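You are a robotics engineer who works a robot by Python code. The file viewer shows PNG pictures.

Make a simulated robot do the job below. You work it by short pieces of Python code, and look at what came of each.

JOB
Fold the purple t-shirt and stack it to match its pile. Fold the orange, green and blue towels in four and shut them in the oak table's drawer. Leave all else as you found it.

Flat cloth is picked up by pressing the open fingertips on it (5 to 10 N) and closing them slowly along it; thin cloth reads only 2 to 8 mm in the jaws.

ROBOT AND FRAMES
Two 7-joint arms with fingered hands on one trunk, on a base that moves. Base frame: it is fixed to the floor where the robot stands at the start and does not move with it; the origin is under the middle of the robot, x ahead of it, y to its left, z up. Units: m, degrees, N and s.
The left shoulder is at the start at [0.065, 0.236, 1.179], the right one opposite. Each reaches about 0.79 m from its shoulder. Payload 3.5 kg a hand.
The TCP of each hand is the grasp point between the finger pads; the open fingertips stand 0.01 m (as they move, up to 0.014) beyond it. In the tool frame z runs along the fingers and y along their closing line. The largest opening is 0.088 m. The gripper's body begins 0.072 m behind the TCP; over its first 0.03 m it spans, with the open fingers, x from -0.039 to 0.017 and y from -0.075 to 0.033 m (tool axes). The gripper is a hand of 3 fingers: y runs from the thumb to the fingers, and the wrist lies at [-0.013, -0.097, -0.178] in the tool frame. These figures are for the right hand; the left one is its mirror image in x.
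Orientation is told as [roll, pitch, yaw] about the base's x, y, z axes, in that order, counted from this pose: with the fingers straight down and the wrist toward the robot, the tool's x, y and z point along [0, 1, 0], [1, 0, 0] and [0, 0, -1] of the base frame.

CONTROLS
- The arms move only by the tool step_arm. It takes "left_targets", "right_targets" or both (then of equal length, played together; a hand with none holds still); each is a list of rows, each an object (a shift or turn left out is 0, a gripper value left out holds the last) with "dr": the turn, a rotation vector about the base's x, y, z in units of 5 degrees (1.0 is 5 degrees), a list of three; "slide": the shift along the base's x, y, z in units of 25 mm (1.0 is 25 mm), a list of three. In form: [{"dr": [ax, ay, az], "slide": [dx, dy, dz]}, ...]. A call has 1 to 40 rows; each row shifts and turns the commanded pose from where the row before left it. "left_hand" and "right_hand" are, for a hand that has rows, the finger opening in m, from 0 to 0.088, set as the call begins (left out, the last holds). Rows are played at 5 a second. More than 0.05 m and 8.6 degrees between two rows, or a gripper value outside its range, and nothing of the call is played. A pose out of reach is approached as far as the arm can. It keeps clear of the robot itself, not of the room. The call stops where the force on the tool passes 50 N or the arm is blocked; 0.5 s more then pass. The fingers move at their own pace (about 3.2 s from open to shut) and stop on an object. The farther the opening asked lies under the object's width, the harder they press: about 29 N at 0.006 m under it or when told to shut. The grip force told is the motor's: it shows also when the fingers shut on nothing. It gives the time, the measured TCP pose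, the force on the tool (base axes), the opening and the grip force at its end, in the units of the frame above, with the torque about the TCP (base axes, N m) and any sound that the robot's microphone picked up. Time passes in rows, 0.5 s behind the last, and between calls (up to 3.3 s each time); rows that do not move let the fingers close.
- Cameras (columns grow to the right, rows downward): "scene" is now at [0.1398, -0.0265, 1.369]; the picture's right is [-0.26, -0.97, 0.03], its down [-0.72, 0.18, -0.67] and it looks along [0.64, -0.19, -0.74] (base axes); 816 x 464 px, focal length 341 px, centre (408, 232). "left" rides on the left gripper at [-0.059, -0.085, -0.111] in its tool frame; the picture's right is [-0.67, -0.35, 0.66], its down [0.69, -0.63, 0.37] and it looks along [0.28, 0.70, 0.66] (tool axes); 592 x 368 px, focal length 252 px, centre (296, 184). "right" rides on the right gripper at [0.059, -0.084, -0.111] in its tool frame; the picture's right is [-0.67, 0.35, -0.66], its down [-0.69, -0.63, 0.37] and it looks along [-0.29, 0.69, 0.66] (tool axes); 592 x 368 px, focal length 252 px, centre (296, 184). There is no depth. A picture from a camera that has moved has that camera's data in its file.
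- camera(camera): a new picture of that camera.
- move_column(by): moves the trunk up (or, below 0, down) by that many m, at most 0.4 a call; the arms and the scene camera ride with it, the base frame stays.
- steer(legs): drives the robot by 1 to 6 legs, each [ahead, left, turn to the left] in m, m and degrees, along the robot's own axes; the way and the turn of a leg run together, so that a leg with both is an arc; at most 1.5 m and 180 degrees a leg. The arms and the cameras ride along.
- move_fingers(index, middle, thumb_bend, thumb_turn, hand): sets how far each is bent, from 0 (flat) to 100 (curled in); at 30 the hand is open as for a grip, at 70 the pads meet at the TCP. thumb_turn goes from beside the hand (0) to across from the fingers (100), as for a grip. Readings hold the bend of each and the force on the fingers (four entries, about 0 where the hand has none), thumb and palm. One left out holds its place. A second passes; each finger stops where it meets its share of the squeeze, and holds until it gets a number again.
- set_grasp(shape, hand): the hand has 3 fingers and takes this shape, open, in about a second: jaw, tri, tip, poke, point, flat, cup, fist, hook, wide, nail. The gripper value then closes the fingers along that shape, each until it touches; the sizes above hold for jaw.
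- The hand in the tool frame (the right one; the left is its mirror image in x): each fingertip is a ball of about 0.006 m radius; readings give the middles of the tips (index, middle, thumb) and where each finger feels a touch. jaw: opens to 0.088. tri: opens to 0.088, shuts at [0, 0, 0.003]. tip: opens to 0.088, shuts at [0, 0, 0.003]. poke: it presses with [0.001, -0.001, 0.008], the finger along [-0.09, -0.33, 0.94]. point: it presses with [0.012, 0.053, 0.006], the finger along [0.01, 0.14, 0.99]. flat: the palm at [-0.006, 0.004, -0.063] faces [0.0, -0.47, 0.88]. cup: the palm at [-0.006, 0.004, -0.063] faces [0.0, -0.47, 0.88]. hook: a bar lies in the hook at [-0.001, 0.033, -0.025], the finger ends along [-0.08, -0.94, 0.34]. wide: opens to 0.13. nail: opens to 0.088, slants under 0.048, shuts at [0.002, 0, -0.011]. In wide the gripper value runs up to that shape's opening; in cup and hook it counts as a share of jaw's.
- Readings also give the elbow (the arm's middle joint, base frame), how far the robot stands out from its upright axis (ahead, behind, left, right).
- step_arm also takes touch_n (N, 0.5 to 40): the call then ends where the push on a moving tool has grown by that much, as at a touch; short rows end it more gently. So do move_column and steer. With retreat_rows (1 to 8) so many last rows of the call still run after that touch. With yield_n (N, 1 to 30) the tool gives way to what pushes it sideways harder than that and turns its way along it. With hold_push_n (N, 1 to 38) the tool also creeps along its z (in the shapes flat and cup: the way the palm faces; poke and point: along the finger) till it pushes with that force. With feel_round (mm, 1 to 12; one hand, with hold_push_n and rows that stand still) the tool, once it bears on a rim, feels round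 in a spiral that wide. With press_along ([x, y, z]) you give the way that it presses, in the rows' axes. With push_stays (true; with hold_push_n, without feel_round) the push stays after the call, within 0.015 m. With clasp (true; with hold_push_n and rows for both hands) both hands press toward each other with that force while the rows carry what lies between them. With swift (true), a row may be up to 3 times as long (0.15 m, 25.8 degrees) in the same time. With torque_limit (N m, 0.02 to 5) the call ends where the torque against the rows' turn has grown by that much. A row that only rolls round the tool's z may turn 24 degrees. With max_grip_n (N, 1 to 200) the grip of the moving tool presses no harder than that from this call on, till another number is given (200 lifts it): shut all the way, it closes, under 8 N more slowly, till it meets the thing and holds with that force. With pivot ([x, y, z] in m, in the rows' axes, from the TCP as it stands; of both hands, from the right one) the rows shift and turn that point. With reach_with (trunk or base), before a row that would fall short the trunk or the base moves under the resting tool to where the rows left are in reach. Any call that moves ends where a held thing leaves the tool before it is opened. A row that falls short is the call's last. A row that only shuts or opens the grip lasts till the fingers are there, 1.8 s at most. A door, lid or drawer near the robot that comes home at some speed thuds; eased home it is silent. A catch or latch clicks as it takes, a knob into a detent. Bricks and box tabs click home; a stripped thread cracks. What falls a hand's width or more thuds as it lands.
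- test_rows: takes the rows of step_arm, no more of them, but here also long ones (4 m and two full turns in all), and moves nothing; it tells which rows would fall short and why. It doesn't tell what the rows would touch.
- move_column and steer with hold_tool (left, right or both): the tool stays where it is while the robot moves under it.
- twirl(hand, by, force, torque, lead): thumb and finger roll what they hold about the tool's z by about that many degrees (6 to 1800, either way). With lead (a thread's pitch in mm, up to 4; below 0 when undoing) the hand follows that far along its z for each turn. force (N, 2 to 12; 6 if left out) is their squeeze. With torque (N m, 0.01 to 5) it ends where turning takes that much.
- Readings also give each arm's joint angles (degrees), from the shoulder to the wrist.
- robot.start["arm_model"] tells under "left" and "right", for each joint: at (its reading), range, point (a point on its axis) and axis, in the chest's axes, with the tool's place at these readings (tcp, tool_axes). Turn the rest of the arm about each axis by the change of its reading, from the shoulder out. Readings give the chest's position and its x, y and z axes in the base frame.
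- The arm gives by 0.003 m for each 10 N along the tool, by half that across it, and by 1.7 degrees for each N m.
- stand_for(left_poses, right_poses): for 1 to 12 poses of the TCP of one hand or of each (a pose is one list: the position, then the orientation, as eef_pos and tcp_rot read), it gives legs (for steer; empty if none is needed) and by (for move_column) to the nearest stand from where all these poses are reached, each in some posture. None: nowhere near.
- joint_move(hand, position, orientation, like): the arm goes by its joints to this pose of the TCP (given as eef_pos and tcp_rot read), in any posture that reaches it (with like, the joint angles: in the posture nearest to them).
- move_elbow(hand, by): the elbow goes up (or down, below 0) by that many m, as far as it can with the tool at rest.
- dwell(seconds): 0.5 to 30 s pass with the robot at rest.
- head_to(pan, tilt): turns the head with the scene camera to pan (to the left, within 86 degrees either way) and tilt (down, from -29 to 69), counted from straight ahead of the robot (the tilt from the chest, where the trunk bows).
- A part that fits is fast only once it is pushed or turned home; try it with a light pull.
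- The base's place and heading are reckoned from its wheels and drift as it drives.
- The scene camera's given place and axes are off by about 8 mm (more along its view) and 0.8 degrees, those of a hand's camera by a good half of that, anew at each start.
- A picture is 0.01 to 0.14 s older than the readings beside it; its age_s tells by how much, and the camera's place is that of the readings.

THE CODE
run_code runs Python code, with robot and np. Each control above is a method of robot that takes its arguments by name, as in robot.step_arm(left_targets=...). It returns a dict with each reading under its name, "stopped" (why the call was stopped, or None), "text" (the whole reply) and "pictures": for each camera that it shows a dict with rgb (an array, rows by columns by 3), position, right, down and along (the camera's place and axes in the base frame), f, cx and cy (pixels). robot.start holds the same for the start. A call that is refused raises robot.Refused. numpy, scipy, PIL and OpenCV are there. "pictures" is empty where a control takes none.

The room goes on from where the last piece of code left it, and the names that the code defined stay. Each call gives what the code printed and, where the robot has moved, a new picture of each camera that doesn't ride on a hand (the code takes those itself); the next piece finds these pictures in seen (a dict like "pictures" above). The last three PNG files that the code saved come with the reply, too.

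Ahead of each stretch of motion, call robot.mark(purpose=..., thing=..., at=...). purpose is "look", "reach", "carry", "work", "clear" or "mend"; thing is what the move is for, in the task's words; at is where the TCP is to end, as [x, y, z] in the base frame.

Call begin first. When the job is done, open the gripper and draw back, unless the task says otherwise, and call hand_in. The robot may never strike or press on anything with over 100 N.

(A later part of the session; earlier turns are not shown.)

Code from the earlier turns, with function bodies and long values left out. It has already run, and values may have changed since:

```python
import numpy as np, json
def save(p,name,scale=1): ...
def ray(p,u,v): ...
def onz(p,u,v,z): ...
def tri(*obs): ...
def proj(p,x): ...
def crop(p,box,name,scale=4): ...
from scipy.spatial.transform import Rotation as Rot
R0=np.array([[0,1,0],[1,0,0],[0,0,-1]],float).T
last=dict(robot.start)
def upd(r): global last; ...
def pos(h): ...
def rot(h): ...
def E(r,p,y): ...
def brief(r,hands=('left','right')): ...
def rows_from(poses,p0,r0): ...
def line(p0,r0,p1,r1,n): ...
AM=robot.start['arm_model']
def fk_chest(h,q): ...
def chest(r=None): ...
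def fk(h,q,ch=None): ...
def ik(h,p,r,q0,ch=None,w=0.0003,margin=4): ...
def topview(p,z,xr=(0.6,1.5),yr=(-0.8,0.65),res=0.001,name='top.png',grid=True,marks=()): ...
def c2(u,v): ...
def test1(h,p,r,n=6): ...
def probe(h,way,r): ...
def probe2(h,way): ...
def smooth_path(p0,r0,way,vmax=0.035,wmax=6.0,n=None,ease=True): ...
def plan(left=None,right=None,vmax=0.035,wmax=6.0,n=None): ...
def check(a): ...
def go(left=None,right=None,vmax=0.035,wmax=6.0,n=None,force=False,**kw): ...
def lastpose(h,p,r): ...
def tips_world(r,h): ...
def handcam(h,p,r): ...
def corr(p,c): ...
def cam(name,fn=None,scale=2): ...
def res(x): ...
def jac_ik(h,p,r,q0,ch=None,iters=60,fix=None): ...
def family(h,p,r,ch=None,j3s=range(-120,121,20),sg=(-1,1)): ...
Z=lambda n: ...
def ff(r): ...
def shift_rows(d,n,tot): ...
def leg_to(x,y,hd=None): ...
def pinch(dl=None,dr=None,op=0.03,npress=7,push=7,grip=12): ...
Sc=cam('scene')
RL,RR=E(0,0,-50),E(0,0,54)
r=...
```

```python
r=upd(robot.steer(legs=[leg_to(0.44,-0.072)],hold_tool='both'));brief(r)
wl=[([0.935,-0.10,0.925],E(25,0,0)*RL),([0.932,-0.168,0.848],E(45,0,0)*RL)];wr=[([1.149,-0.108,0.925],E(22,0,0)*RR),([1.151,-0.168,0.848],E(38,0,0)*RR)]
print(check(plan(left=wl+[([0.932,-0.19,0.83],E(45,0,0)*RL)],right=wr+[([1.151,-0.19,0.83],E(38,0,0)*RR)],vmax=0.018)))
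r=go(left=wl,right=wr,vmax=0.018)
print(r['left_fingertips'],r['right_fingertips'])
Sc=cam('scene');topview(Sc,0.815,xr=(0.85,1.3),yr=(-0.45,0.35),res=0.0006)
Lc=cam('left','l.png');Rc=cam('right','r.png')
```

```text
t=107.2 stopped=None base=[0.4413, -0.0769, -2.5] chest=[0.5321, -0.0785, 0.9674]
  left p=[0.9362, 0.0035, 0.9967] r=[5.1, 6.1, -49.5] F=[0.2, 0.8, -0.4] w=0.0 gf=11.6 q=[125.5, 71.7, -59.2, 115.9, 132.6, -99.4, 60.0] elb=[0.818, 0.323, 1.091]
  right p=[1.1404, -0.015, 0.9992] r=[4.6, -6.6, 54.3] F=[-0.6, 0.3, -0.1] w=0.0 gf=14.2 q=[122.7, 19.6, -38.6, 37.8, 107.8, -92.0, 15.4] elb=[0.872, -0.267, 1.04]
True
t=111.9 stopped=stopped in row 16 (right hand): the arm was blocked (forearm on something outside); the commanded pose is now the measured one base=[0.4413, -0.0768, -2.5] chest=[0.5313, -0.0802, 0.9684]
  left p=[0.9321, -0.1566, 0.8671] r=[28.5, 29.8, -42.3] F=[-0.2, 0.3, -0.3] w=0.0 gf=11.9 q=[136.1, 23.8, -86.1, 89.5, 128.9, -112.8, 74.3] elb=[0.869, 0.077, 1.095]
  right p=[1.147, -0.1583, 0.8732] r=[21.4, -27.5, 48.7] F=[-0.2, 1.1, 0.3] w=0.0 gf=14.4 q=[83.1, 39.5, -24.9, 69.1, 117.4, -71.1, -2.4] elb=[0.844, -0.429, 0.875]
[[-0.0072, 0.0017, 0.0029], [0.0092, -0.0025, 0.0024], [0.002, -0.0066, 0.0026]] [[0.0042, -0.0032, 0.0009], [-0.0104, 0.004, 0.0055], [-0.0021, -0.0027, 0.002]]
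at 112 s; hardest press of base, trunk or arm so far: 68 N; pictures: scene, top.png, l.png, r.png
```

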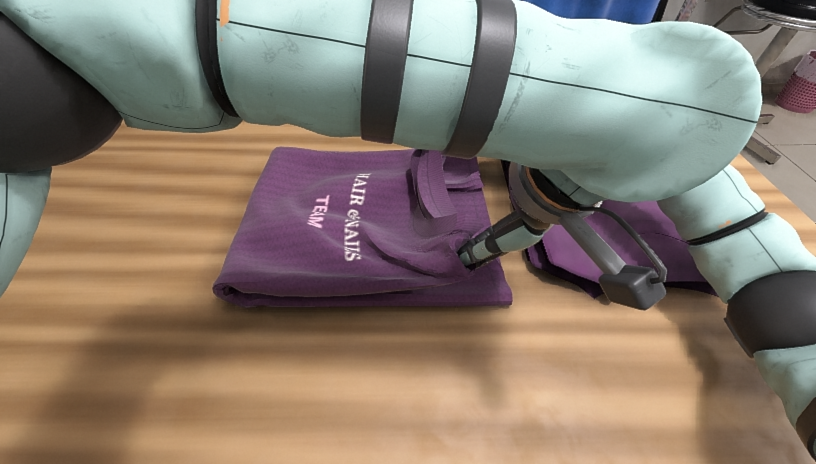

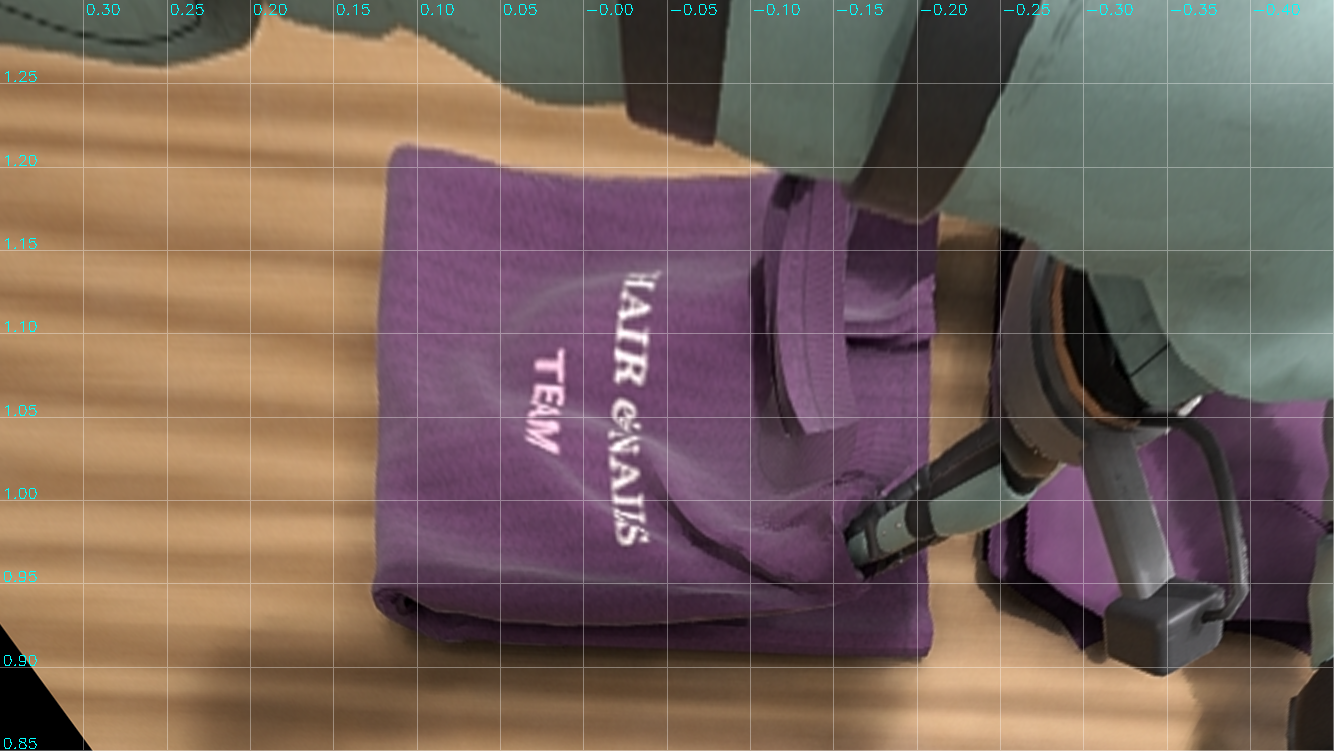

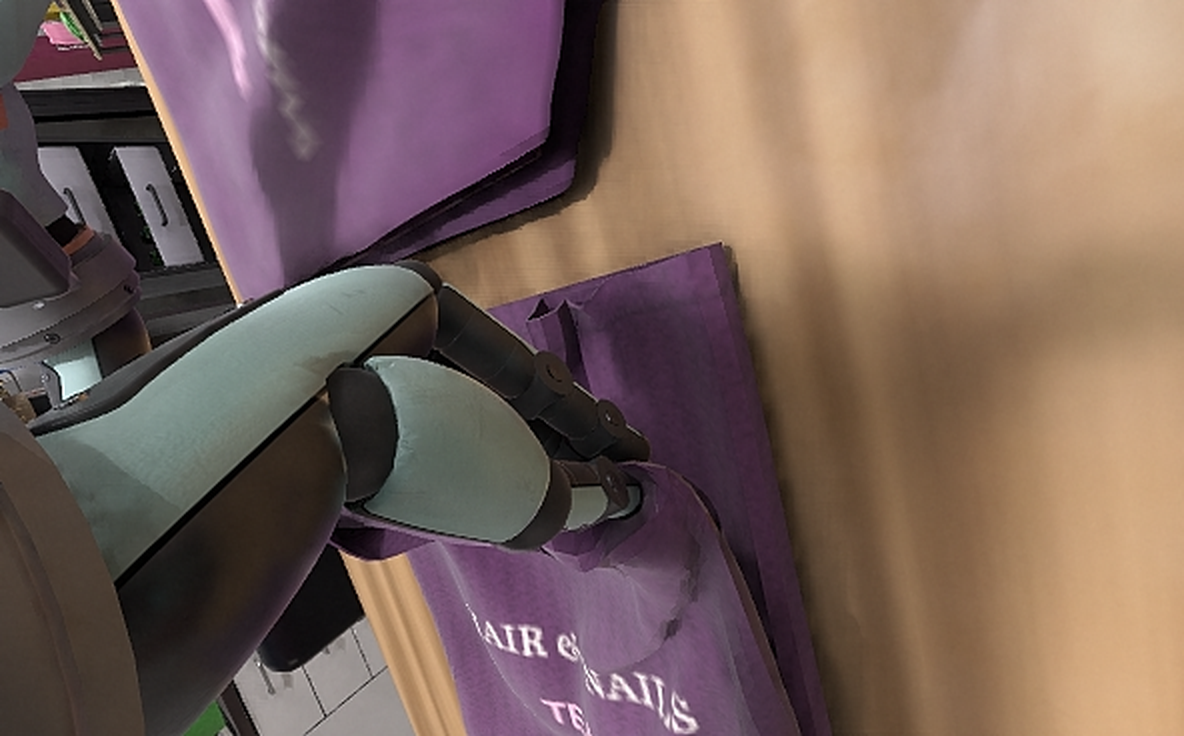

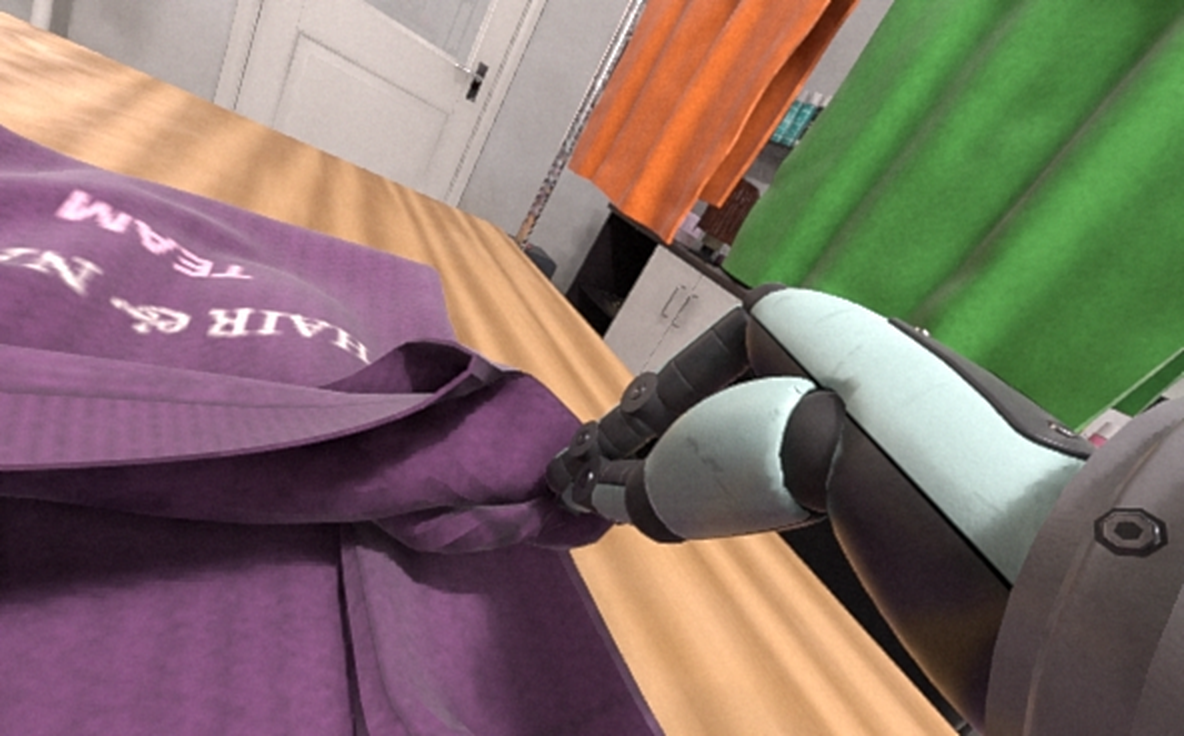

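```python
def sim(h,poses,q0=None,ch=None,W=None):
    q=np.array(last[h+'_joint angles'] if q0 is None else q0,float);lo,hi=np.array(AM[h]['range']).T;out=[]
    W=np.ones(7) if W is None else np.array(W,float)
    for p,r in poses:
        Rt=r.as_matrix()@R0
        for it in range(12):
            pp,Rm,pts,axs=fk(h,q,ch)
            e=np.r_[np.array(p)-pp,0.2*Rot.from_matrix(Rt@Rm.T).as_rotvec()]
            if np.linalg.norm(e)<3e-4: break
            J=np.vstack([np.cross(axs,pp-pts).T,0.2*axs.T])*W
            dq=np.degrees(J.T@np.linalg.solve(J@J.T+2e-4*np.eye(6),e))*W
            at=((q<=lo)&(dq<0))|((q>=hi)&(dq>0))
            if at.any():
                J[:,at]=0;dq=np.degrees(J.T@np.linalg.solve(J@J.T+2e-4*np.eye(6),e))*W
            m=np.abs(dq).max()
            if m>6: dq*=6/m
            q=np.clip(q+dq,lo,hi)
        pp,Rm,pts,axs=fk(h,q,ch);out.append((q.copy(),pts[3],pts[5],np.linalg.norm(pp-p)))
    return out
q0=[122.7,19.6,-38.6,37.8,107.8,-92.0,15.4]
o=sim('right',smooth_path(np.array([1.1404,-0.015,0.9992]),E(4.6,-6.6,54.3),[wr[0],([1.147,-0.1583,0.8732],E(21.4,-27.5,48.7))],n=16),q0)
print(o[-1][0].round(0),o[-1][1].round(3),' true',last['right_joint angles'],last['right_elbow'])
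q0=[125.5,71.7,-59.2,115.9,132.6,-99.4,60.0]
o=sim('left',smooth_path(np.array([0.9362,0.0035,0.9967]),E(5.1,6.1,-49.5),[wl[0],([0.9321,-0.1566,0.8671],E(28.5,29.8,-42.3))],n=16),q0)
print(o[-1][0].round(0),o[-1][1].round(3),' true',last['left_joint angles'],last['left_elbow'])
robot.mark(purpose='mend',thing='right elbow, clear of the table')
r=upd(robot.move_elbow(hand='right',by=0.13));brief(r)
```

```text
[ 82.  37. -21.  68. 115. -74.  -2.] [ 0.847 -0.42   0.866]  true [83.1, 39.5, -24.9, 69.1, 117.4, -71.1, -2.4] [0.844, -0.429, 0.875]
[ 135.   23.  -85.   89.  128. -114.   75.] [0.874 0.077 1.088]  true [136.1, 23.8, -86.1, 89.5, 128.9, -112.8, 74.3] [0.869, 0.077, 1.095]
t=113.9 stopped=None base=[0.4413, -0.0767, -2.5] chest=[0.5321, -0.0806, 0.9675]
  left p=[0.9327, -0.1569, 0.8665] r=[28.5, 29.9, -42.3] F=[-2.6, 0.0, -1.0] w=0.0 gf=12.1 q=[136.3, 23.8, -86.1, 89.5, 129.0, -112.9, 74.4] elb=[0.869, 0.077, 1.095]
  right p=[1.1475, -0.1587, 0.8737] r=[21.5, -27.6, 48.6] F=[-0.2, 1.9, -0.9] w=0.0 gf=13.9 q=[104.3, 56.3, -74.7, 70.1, 159.4, -43.9, -29.6] elb=[0.8419, -0.466, 0.983]
at 114 s; hardest press of base, trunk or arm so far: 68 N; pictures: scene
```

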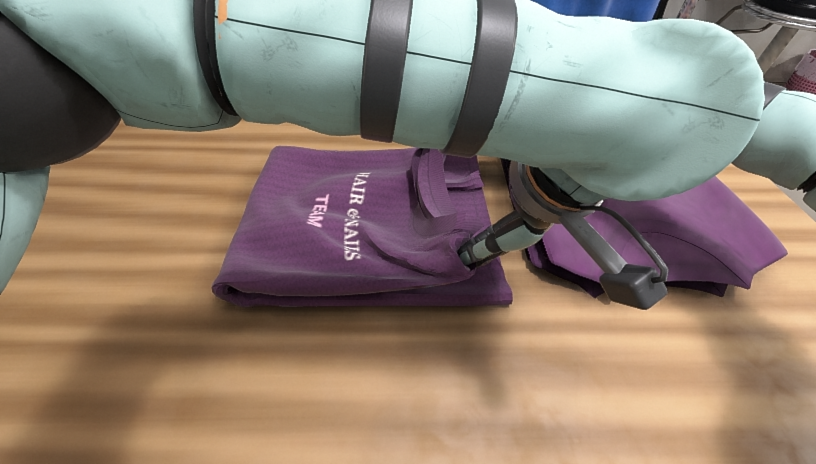

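```python
def surf(p):
    x,y=p[0],p[1]
    if 0.86<x<1.30 and -0.58<y<-0.22: return PILE_Z
    if 0.63<x<1.48 and -0.73<y<0.57: return 0.802
    return 0.0
PILE_Z=0.837
def clearance(h,poses,q0=None,ch=None):
    o=sim(h,poses,q0,ch);m=9;who=None
    for i,(q,e,w,err) in enumerate(o):
        for s in np.linspace(0,1,6):
            p=e+(w-e)*s;c=p[2]-surf(p)-(0.062 if s==0 else 0.052)
            if c<m: m,who=c,(i,round(s,1))
    return m,who,o
def go(left=None,right=None,vmax=0.035,wmax=6.0,n=None,force=False,minclear=0.02,dry=False,**kw):
    d={k:v for k,v in (('left',left),('right',right)) if v is not None}
    if n is None: n=max(len(smooth_path(pos(h),rot(h),w,vmax,wmax)) for h,w in d.items())
    a={};ok=True
    for h,w in d.items():
        ps=smooth_path(pos(h),rot(h),w,vmax,wmax,n);a[h+'_targets']=rows_from(ps,pos(h),rot(h))
        m,who,o=clearance(h,ps)
        if m<minclear or dry: print('clear',h,round(m,3),who,'end q',o[-1][0].round(0),'elbow',o[-1][1].round(3),'maxerr',round(max(x[3] for x in o),4))
        ok&=m>=minclear
    ok&=check(a)
    if dry: print('rows',n,'ok',ok);return ok
    if not ok and not force: raise RuntimeError('not in reach or not clear')
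    r=upd(robot.step_arm(**a,**kw));brief(r,list(d));return r
robot.mark(purpose='work',thing='purple t-shirt (fold in half)',at=[1.151,-0.18,0.83])
r=go(left=[([0.925,-0.182,0.830],E(45,0,0)*RL)],right=[([1.151,-0.180,0.831],E(34,0,0)*RR)],vmax=0.015)
Sc=cam('scene');topview(Sc,0.82,xr=(0.85,1.3),yr=(-0.45,0.35),res=0.0006)
Lc=cam('left','l.png');Rc=cam('right','r.png')
```

```text
t=116.2 stopped=None base=[0.4413, -0.0767, -2.5] chest=[0.5315, -0.0807, 0.9688]
  left p=[0.9253, -0.1818, 0.8302] r=[32.8, 32.7, -40.0] F=[-0.9, 1.0, -1.3] w=0.0 gf=11.9 q=[135.0, 14.6, -89.7, 82.3, 128.2, -113.7, 74.9] elb=[0.862, 0.034, 1.074]
  right p=[1.1507, -0.1792, 0.8301] r=[21.8, -26.9, 48.6] F=[-0.6, 2.6, 0.3] w=0.0 gf=13.5 q=[94.7, 54.1, -65.2, 66.9, 153.7, -48.5, -30.2] elb=[0.838, -0.47, 0.942]
at 117 s; hardest press of base, trunk or arm so far: 68 N; pictures: scene, top.png, l.png, r.png
```

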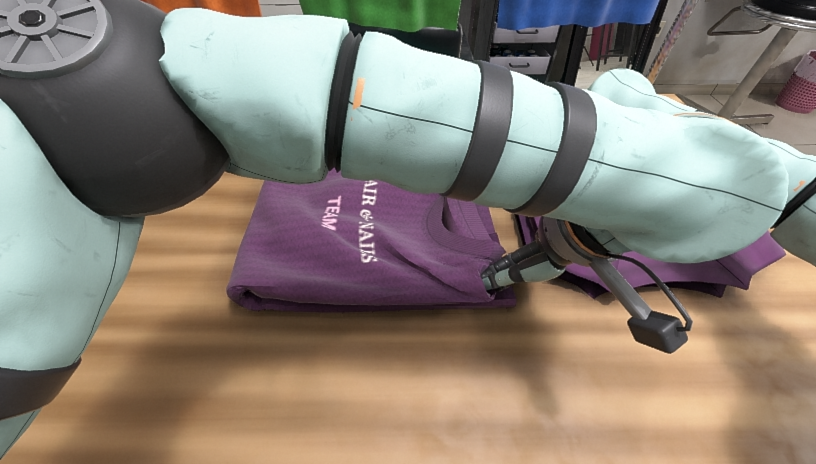

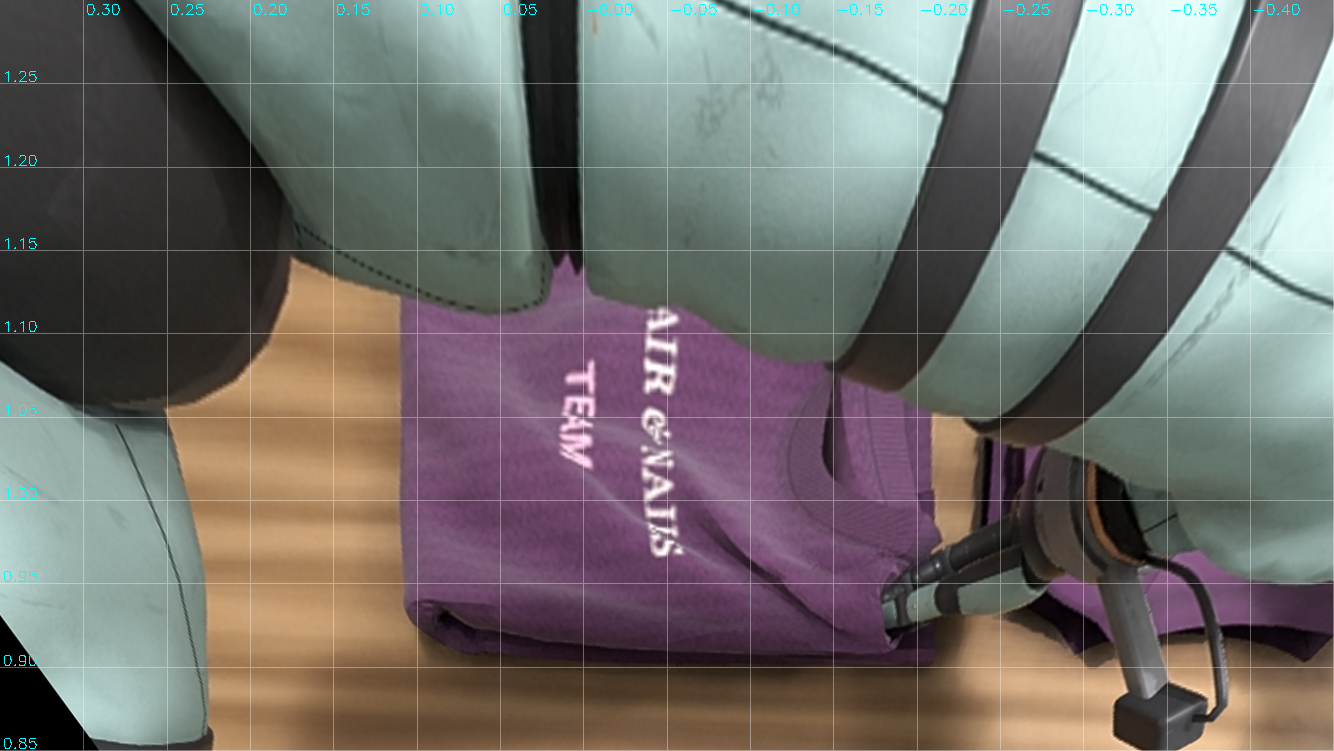

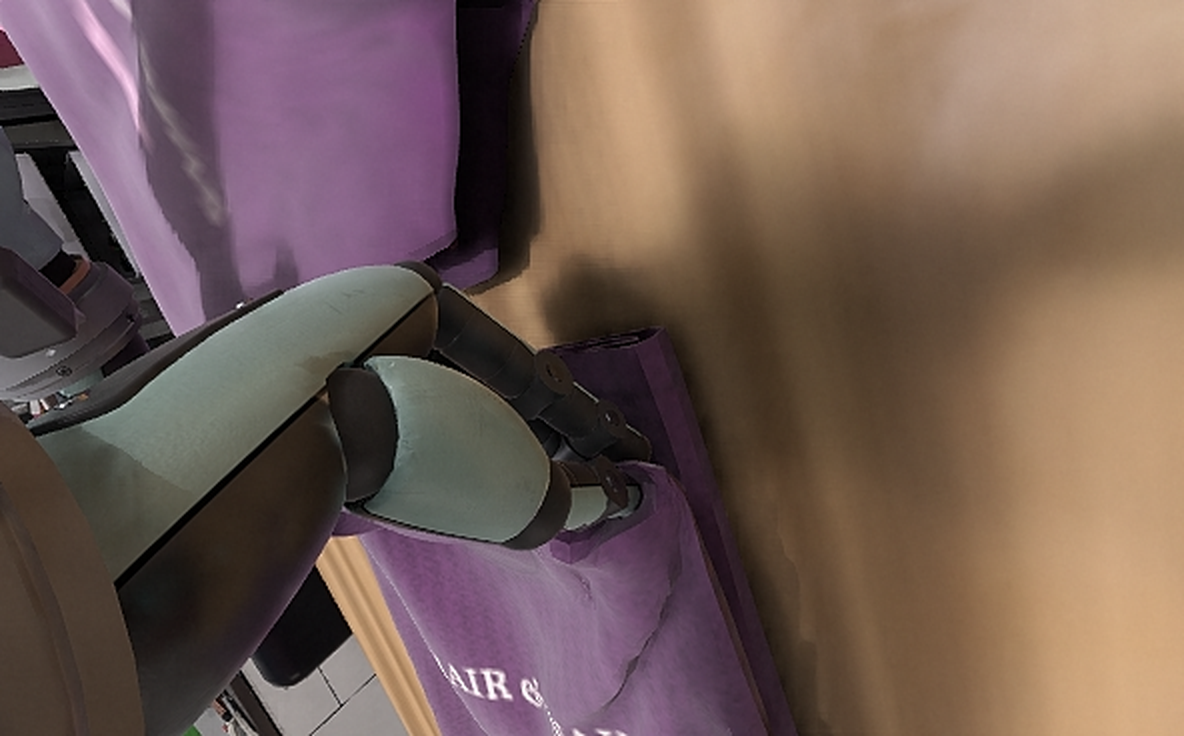

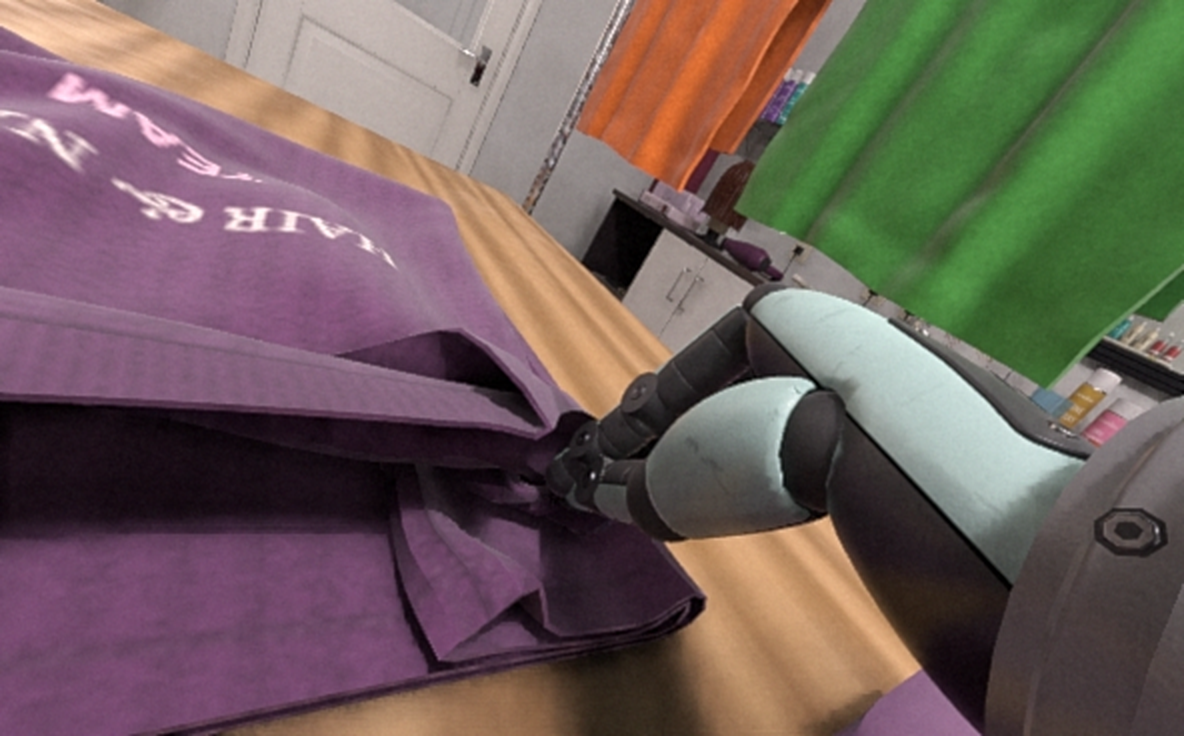

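```python
r=go(left=[([0.925,-0.193,0.832],E(45,0,0)*RL)],right=[([1.153,-0.192,0.834],E(34,0,0)*RR)],n=2)
robot.mark(purpose='clear',thing='purple t-shirt',at=[1.15,-0.20,0.90])
r=upd(robot.step_arm(left_targets=shift_rows([-0.002,-0.002,0.006],3,4),right_targets=shift_rows([0.002,-0.002,0.005],3,4),left_hand=0.026,right_hand=0.026));brief(r)
r=go(left=[([0.922,-0.212,0.86],E(38,0,0)*RL),([0.925,-0.17,0.905],E(0,0,-15))],right=[([1.158,-0.212,0.862],E(28,0,0)*RR),([1.15,-0.20,0.905],E(0,0,60))],vmax=0.02,wmax=7)
Sc=cam('scene');topview(Sc,0.82,xr=(0.85,1.3),yr=(-0.45,0.35),res=0.0006)
Lc=cam('left','l.png');Rc=cam('right','r.png');print(last['text'][-520:])
```

```text
t=117.6 stopped=None base=[0.4413, -0.0767, -2.4] chest=[0.5318, -0.0807, 0.9682]
  left p=[0.9251, -0.1927, 0.8319] r=[32.8, 32.7, -40.0] F=[-0.1, 1.2, -3.2] w=0.0 gf=11.9 q=[135.5, 12.6, -89.4, 79.3, 128.8, -114.2, 74.2] elb=[0.858, 0.024, 1.073]
  right p=[1.1532, -0.1911, 0.8342] r=[21.2, -26.8, 48.9] F=[-0.4, 4.4, -0.9] w=0.0 gf=14.0 q=[93.4, 54.3, -61.4, 66.0, 151.3, -51.6, -28.4] elb=[0.836, -0.473, 0.938]
t=118.8 stopped=None base=[0.4413, -0.0768, -2.5] chest=[0.5315, -0.0809, 0.9689]
  left p=[0.9223, -0.1955, 0.8376] r=[32.8, 32.7, -40.0] F=[-1.8, 1.5, -2.5] w=0.0266 gf=0.1 q=[136.2, 12.3, -89.2, 78.8, 129.7, -114.6, 74.3] elb=[0.855, 0.021, 1.076]
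  right p=[1.1558, -0.1934, 0.839] r=[21.2, -26.8, 48.9] F=[0.0, 2.2, -1.3] w=0.0248 gf=0.1 q=[91.4, 52.7, -56.0, 64.7, 147.0, -54.9, -25.1] elb=[0.837, -0.469, 0.93]
t=121.8 stopped=None base=[0.4413, -0.0767, -2.5] chest=[0.5315, -0.0799, 0.9684]
  left p=[0.9256, -0.169, 0.9053] r=[0.2, 0.2, -15.2] F=[-0.1, 0.6, 0.1] w=0.0266 gf=0.2 q=[140.0, 38.8, -85.0, 111.5, 108.2, -94.0, 122.0] elb=[0.86, 0.151, 1.131]
  right p=[1.1497, -0.1999, 0.9063] r=[0.1, -0.1, 59.8] F=[0.3, -0.4, -1.2] w=0.0248 gf=0.1 q=[114.3, 49.1, -67.4, 59.1, 132.8, -81.9, -3.8] elb=[0.858, -0.42, 1.025]
8]
right_elbow: [0.858, -0.42, 1.025]
left joints allow a turn about the tool's z of: [130.0, -60.0]
right joints allow a turn about the tool's z of: [130.0, -20.0]
trunk travel left (down, up): [-0.067, 0.388]
robot x, y, heading: [0.4413, -0.0767, -2.5]
stands out: [0.75, 0.25, 0.31, 0.4]
chest position: [0.5315, -0.0799, 0.9684]
chest axes: [[0.9208, -0.0392, -0.388], [0.0428, 0.9991, 0.0005], [0.3876, -0.0171, 0.9217]]
head pan, tilt: [-0.1, 26.0]
hardest press of base, trunk or arm so far: 68 N
stops so far: 1
at 122 s; hardest press of base, trunk or arm so far: 68 N; pictures: scene, top.png, l.png, r.png
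```

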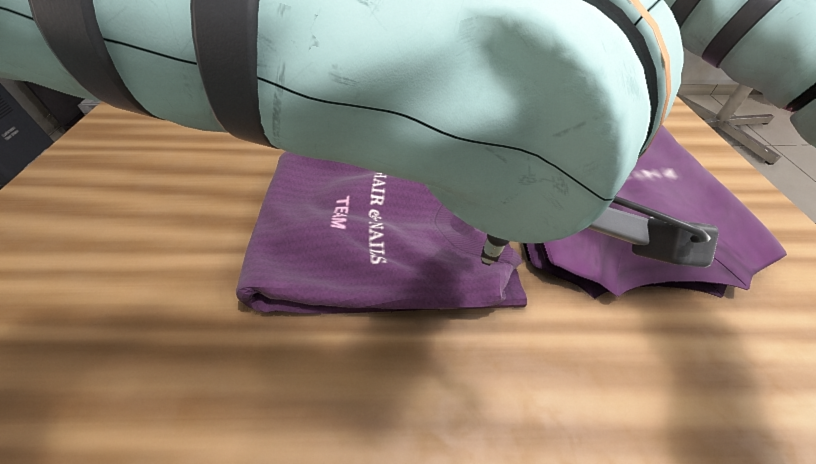

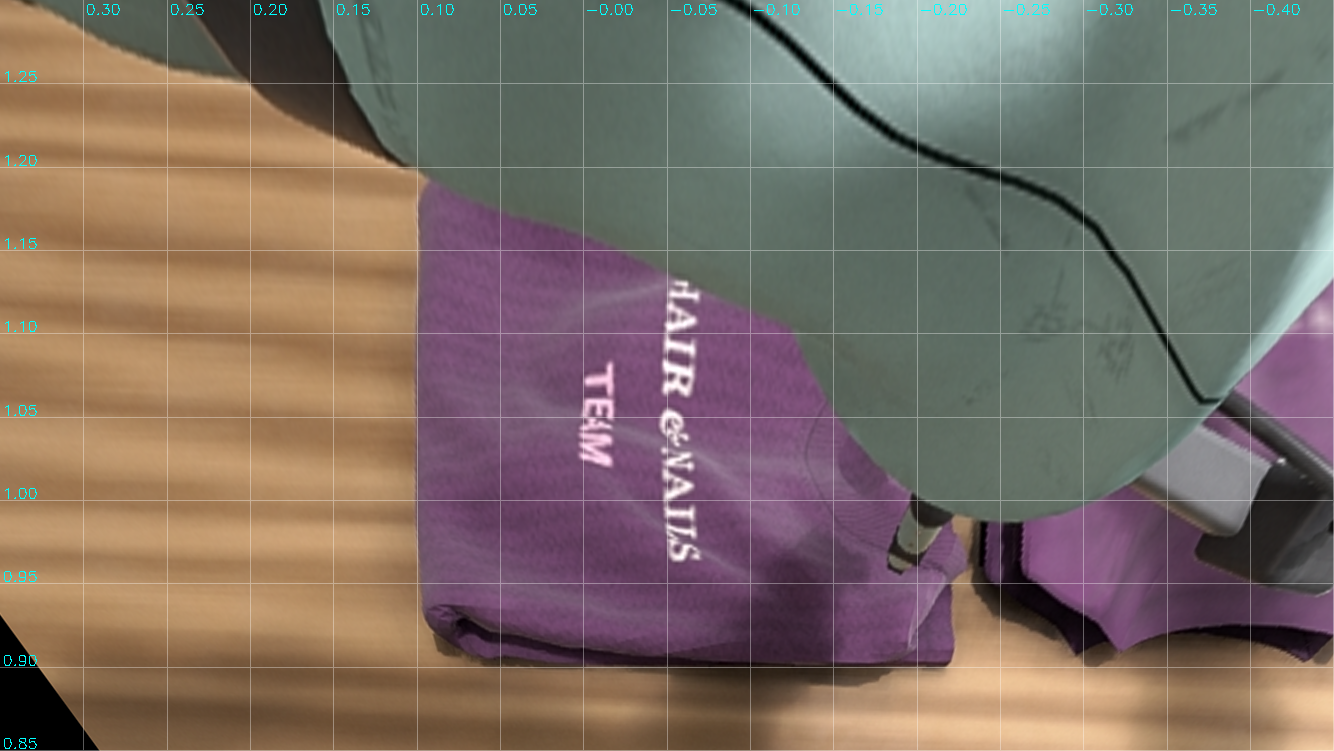

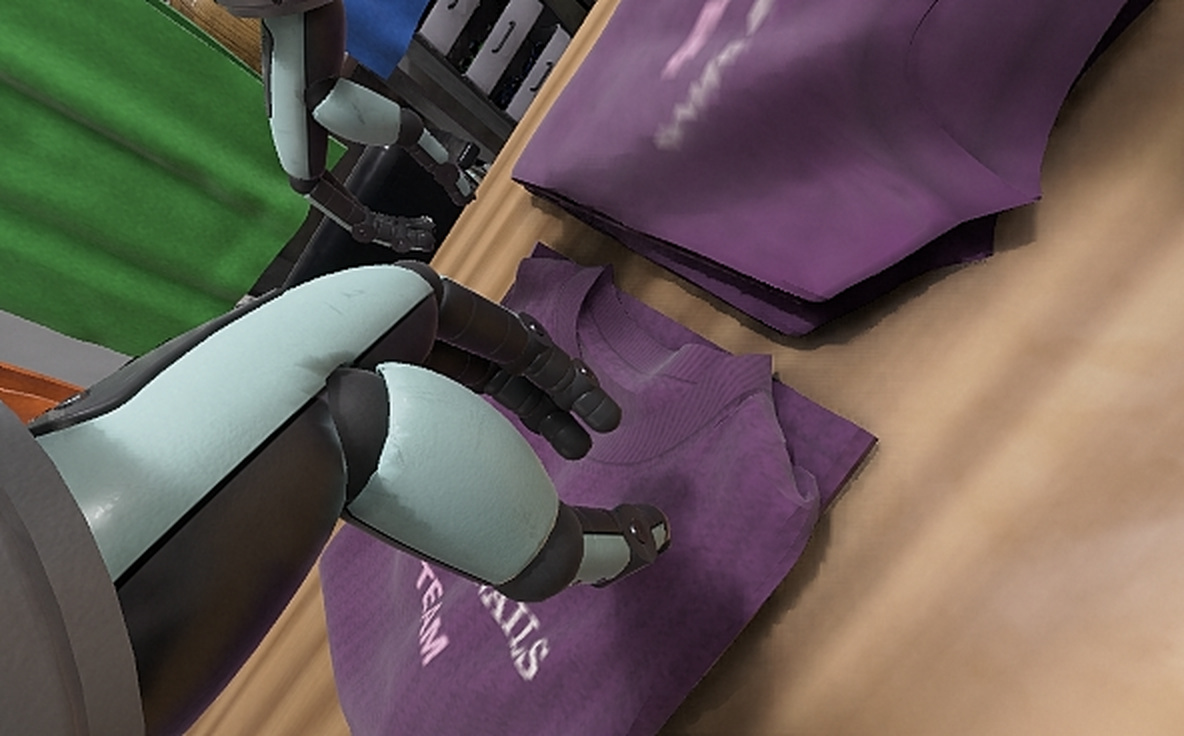

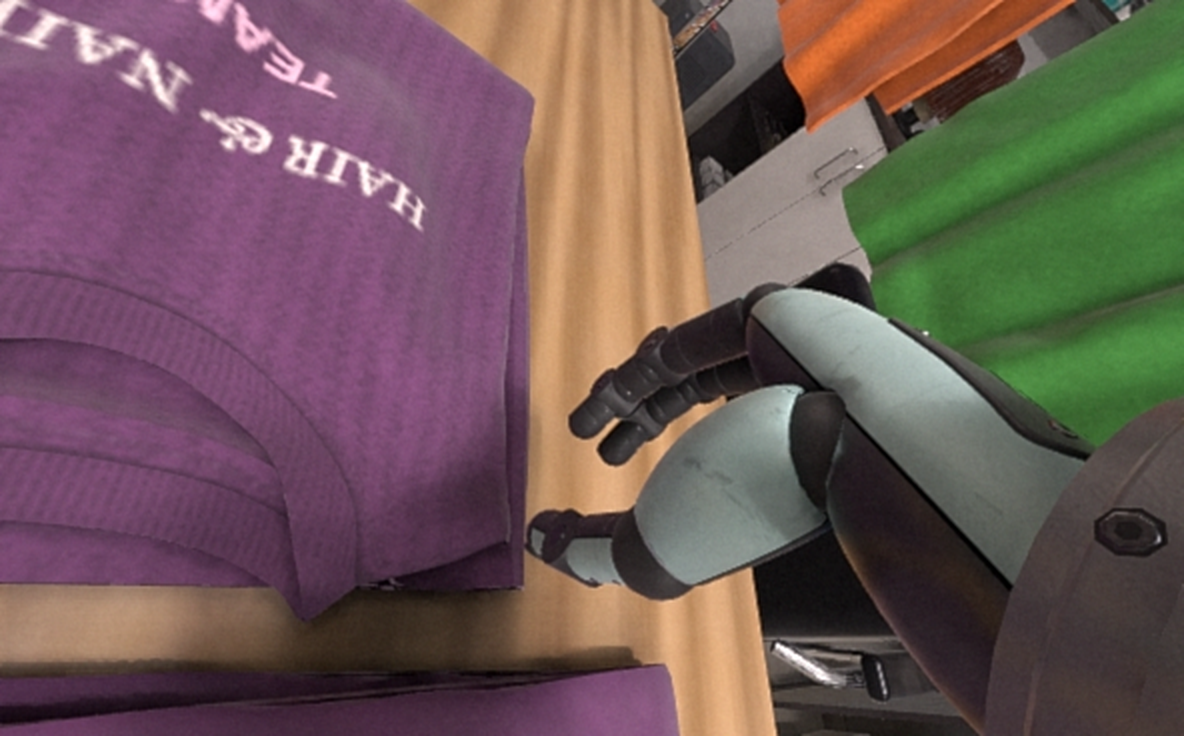

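```python
print('far neck',tri((Lc,306,132),(Rc,152.5,310)))
print('far sh corner',tri((Lc,260,129),(Rc,254,271)))
print('far hem corner',tri((Lc,269.5,120.5),(Rc,262,293)))
print('near neck',tri((Lc,386,177),(Sc,521,258)),'near hem',tri((Lc,439.5,219.5),(Sc,526.5,305)),'near sh',tri((Lc,409,251),(Sc,502,299)))
print('M',tri((Lc,212,333),(Sc,331,226),(Rc,103,0)),'S',tri((Lc,266,339),(Sc,372,263)))
print('H',tri((Sc,373,174),(Rc,212,104)))
print('fold',onz(Sc,237,293,0.82),onz(Sc,279,160,0.82),onz(Rc,267,50,0.82))
print('pile: neckL',tri((Lc,520,100),(Sc,614,295)),'shL',tri((Lc,411,150),(Sc,560,265)),'farL',tri((Lc,256,90),(Rc,333,333)),'shR',onz(Sc,787,256,0.835),'neckR',onz(Sc,750,289,0.825))
topview(Rc,0.815,xr=(0.85,1.3),yr=(-0.35,0.15),res=0.0006)
topview(Lc,0.815,xr=(0.85,1.3),yr=(-0.35,0.15),res=0.0006,name='top2.png')
```

```text
far neck (array([ 1.1044, -0.2347,  0.8105]), [0.0006, 0.0006])
far sh corner (array([ 1.17  , -0.2062,  0.8337]), [0.0015, 0.0015])
far hem corner (array([ 1.1875, -0.2235,  0.8191]), [0.0005, 0.0005])
near neck (array([ 0.9638, -0.231 ,  0.8175]), [0.0026, 0.0026]) near hem (array([ 0.9064, -0.2228,  0.8127]), [0.0004, 0.0004]) near sh (array([ 0.9036, -0.1916,  0.8315]), [0.0009, 0.0009])
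M (array([1.0131e+00, 7.0000e-04, 8.3380e-01]), [0.0053, 0.0024, 0.0034]) S (array([ 0.9531, -0.0544,  0.8354]), [0.0005, 0.0005])
H (array([ 1.118 , -0.0505,  0.8282]), [0.0009, 0.0009])
fold [0.93024636 0.09477005 0.82      ] [1.1698854  0.09903463 0.82      ] [1.18667289 0.10313823 0.82      ]
pile: neckL (array([ 0.9057, -0.3138,  0.8286]), [0.0016, 0.0016]) shL (array([ 0.9258, -0.2485,  0.8627]), [0.002, 0.002]) farL (array([ 1.2611, -0.2573,  0.8318]), [0.0007, 0.0007]) shR [ 0.94457836 -0.52578251  0.835     ] neckR [ 0.90964194 -0.46541499  0.825     ]
at 122 s; hardest press of base, trunk or arm so far: 68 N; pictures: top.png, top2.png
```

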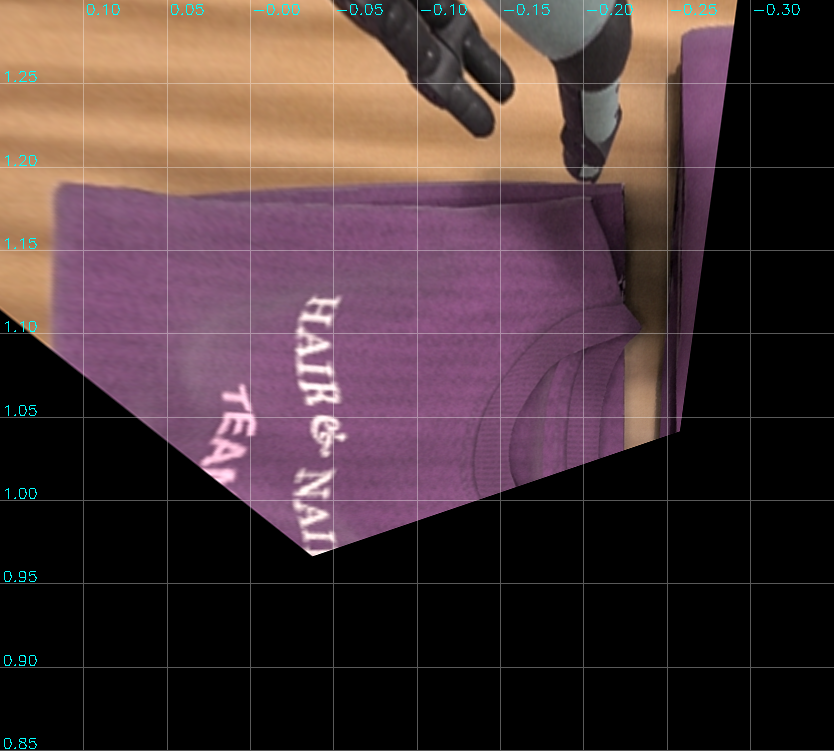

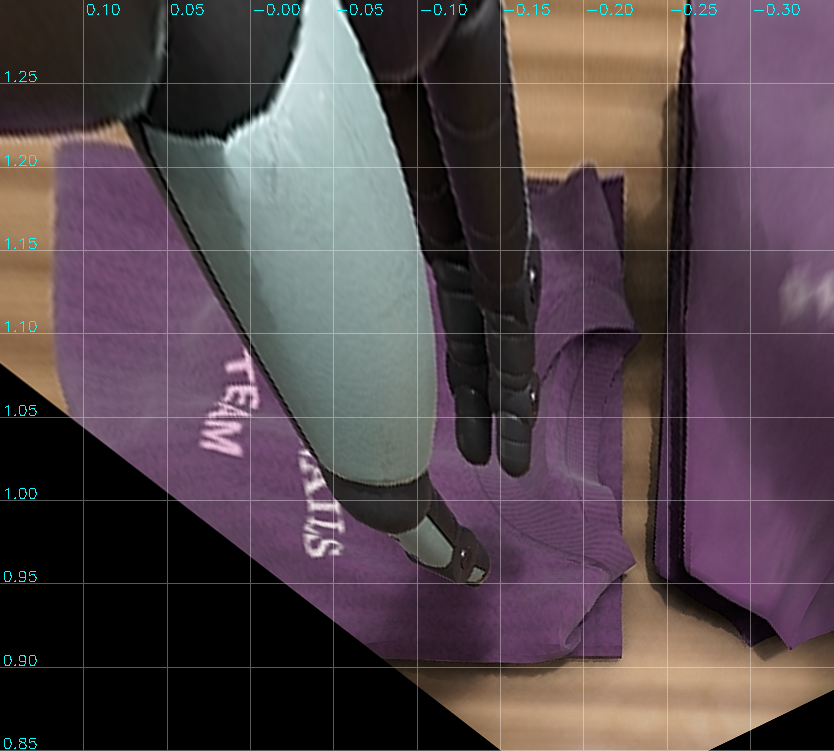

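```python
def pair(M,psi,tilt,hs,y0l,y0r,tl=None):
    Rz=E(0,0,psi);d=Rz.apply([hs,0,0])
    return (np.array(M)-d,Rz*E(tilt if tl is None else tl,0,0)*E(0,0,y0l)),(np.array(M)+d,Rz*E(tilt,0,0)*E(0,0,y0r))
def carry(y0l,y0r,hs=0.1065):
    st=[pair([1.0415,-0.1865,0.812],0,0,hs,y0l,y0r),pair([1.05,-0.12,0.93],-5,8,hs,y0l,y0r,3),pair([1.10,-0.03,1.08],-30,22,hs,y0l,y0r,15),pair([1.19,-0.04,1.15],-70,38,hs,y0l,y0r),pair([1.25,-0.10,1.16],-91,46,hs,y0l,y0r)]
    return [s[0] for s in st],[s[1] for s in st]
for y0l,y0r in [(40,65),(30,65),(20,60)]:
    wl,wr=carry(y0l,y0r);print(y0l,y0r);go(left=wl,right=wr,n=38,dry=True)
```

```text
40 65
clear left 0.136 (11, np.float64(1.0)) end q [127.  46. -54.  48.  95. -58. -13.] elbow [0.877 0.207 1.089] maxerr 0.0002
clear right 0.072 (5, np.float64(0.0)) end q [ 147.   40. -104.   55.   74.  -69.  111.] elbow [ 0.827 -0.336  1.156] maxerr 0.0002
rows 38 ok True
30 65
clear left 0.136 (10, np.float64(1.0)) end q [129.  42. -49.  39. 102. -65. -30.] elbow [0.878 0.186 1.095] maxerr 0.0002
clear right 0.072 (5, np.float64(0.0)) end q [ 147.   40. -104.   55.   74.  -69.  111.] elbow [ 0.827 -0.336  1.156] maxerr 0.0002
rows 38 ok True
20 60
clear left 0.136 (8, np.float64(1.0)) end q [134.  36. -45.  22. 109. -74. -48.] elbow [0.872 0.149 1.115] maxerr 0.0002
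clear right 0.076 (5, np.float64(0.0)) end q [ 147.   38. -104.   53.   77.  -72.  115.] elbow [ 0.828 -0.326  1.156] maxerr 0.0002
rows 38 ok True
at 122 s; hardest press of base, trunk or arm so far: 68 N; pictures: scene
```

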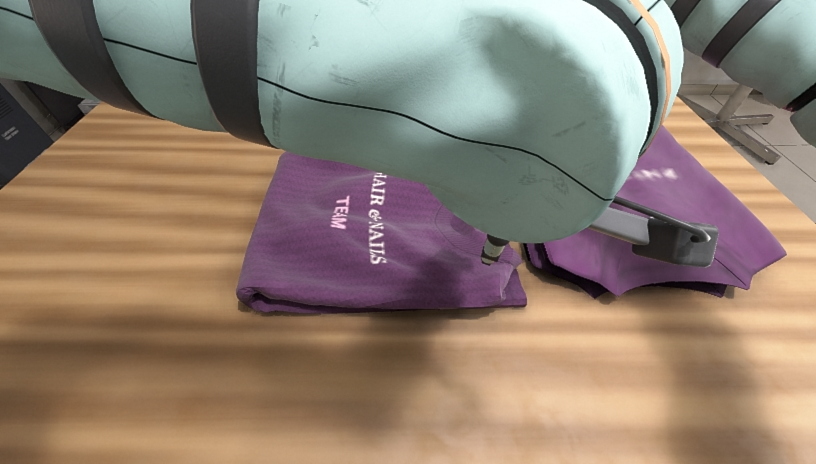

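```python
Y0L,Y0R=40,65
robot.mark(purpose='reach',thing='purple t-shirt (folded, collar end)',at=[1.147,-0.185,0.812])
r=go(left=[([0.938,-0.183,0.86],E(0,0,Y0L)),([0.939,-0.184,0.816],E(0,0,Y0L))],right=[([1.147,-0.185,0.86],E(0,0,Y0R)),([1.147,-0.185,0.816],E(0,0,Y0R))],vmax=0.025,wmax=7,left_hand=0.04,right_hand=0.04)
r=pinch([0,0,0],[0,0,0],0.04,grip=11)
Lc=cam('left','l.png');Rc=cam('right','r.png')
```

```text
t=124.9 stopped=None base=[0.4413, -0.0767, -2.4] chest=[0.5305, -0.0803, 0.9687]
  left p=[0.9384, -0.1848, 0.8169] r=[0.1, -0.3, 39.9] F=[0.9, -0.1, 3.1] w=0.04 gf=0.1 q=[149.1, 13.1, -107.9, 88.3, 134.2, -102.5, 170.4] elb=[0.825, 0.016, 1.131]
  right p=[1.1465, -0.1846, 0.8177] r=[0.1, -0.3, 65.5] F=[-0.3, -0.4, 6.0] w=0.0392 gf=0.1 q=[105.6, 46.2, -67.7, 61.0, 129.1, -73.6, -13.8] elb=[0.864, -0.419, 0.978]
t=126.9 stopped=None base=[0.4413, -0.0767, -2.5] chest=[0.5301, -0.0804, 0.9686]
  left p=[0.9381, -0.1846, 0.8156] r=[0.1, -0.5, 39.8] F=[0.4, -0.9, 5.8] w=0.0403 gf=0.1 q=[149.0, 13.0, -108.1, 88.4, 133.9, -102.3, 170.5] elb=[0.8261, 0.016, 1.13]
  right p=[1.1463, -0.1847, 0.8172] r=[0.1, -0.4, 65.5] F=[-1.2, -0.4, 7.4] w=0.04 gf=0.1 q=[105.5, 46.2, -67.7, 61.0, 129.0, -73.5, -14.0] elb=[0.864, -0.419, 0.977]
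t=131.5 stopped=None base=[0.4413, -0.0768, -2.5] chest=[0.5298, -0.0806, 0.9686]
  left p=[0.9382, -0.1851, 0.8139] r=[0.0, -0.4, 39.8] F=[1.3, 0.3, 8.2] w=0.0 gf=11.1 q=[148.8, 12.9, -108.1, 88.4, 133.6, -102.0, 170.5] elb=[0.826, 0.016, 1.129]
  right p=[1.1463, -0.1846, 0.817] r=[0.0, -0.2, 65.5] F=[-1.2, -1.9, 6.9] w=0.0 gf=10.6 q=[105.5, 46.0, -67.6, 60.7, 128.9, -73.8, -13.8] elb=[0.864, -0.418, 0.977]
   tips left [[-0.0074, -0.0021, 0.0025], [0.0095, 0.0105, 0.0015], [0.0035, -0.0051, 0.0026]]
   tips right [[0.0073, -0.0029, 0.0012], [-0.0095, 0.0001, 0.003], [-0.0005, 0.0, 0.002]]
at 132 s; hardest press of base, trunk or arm so far: 68 N; pictures: scene, l.png, r.png
```

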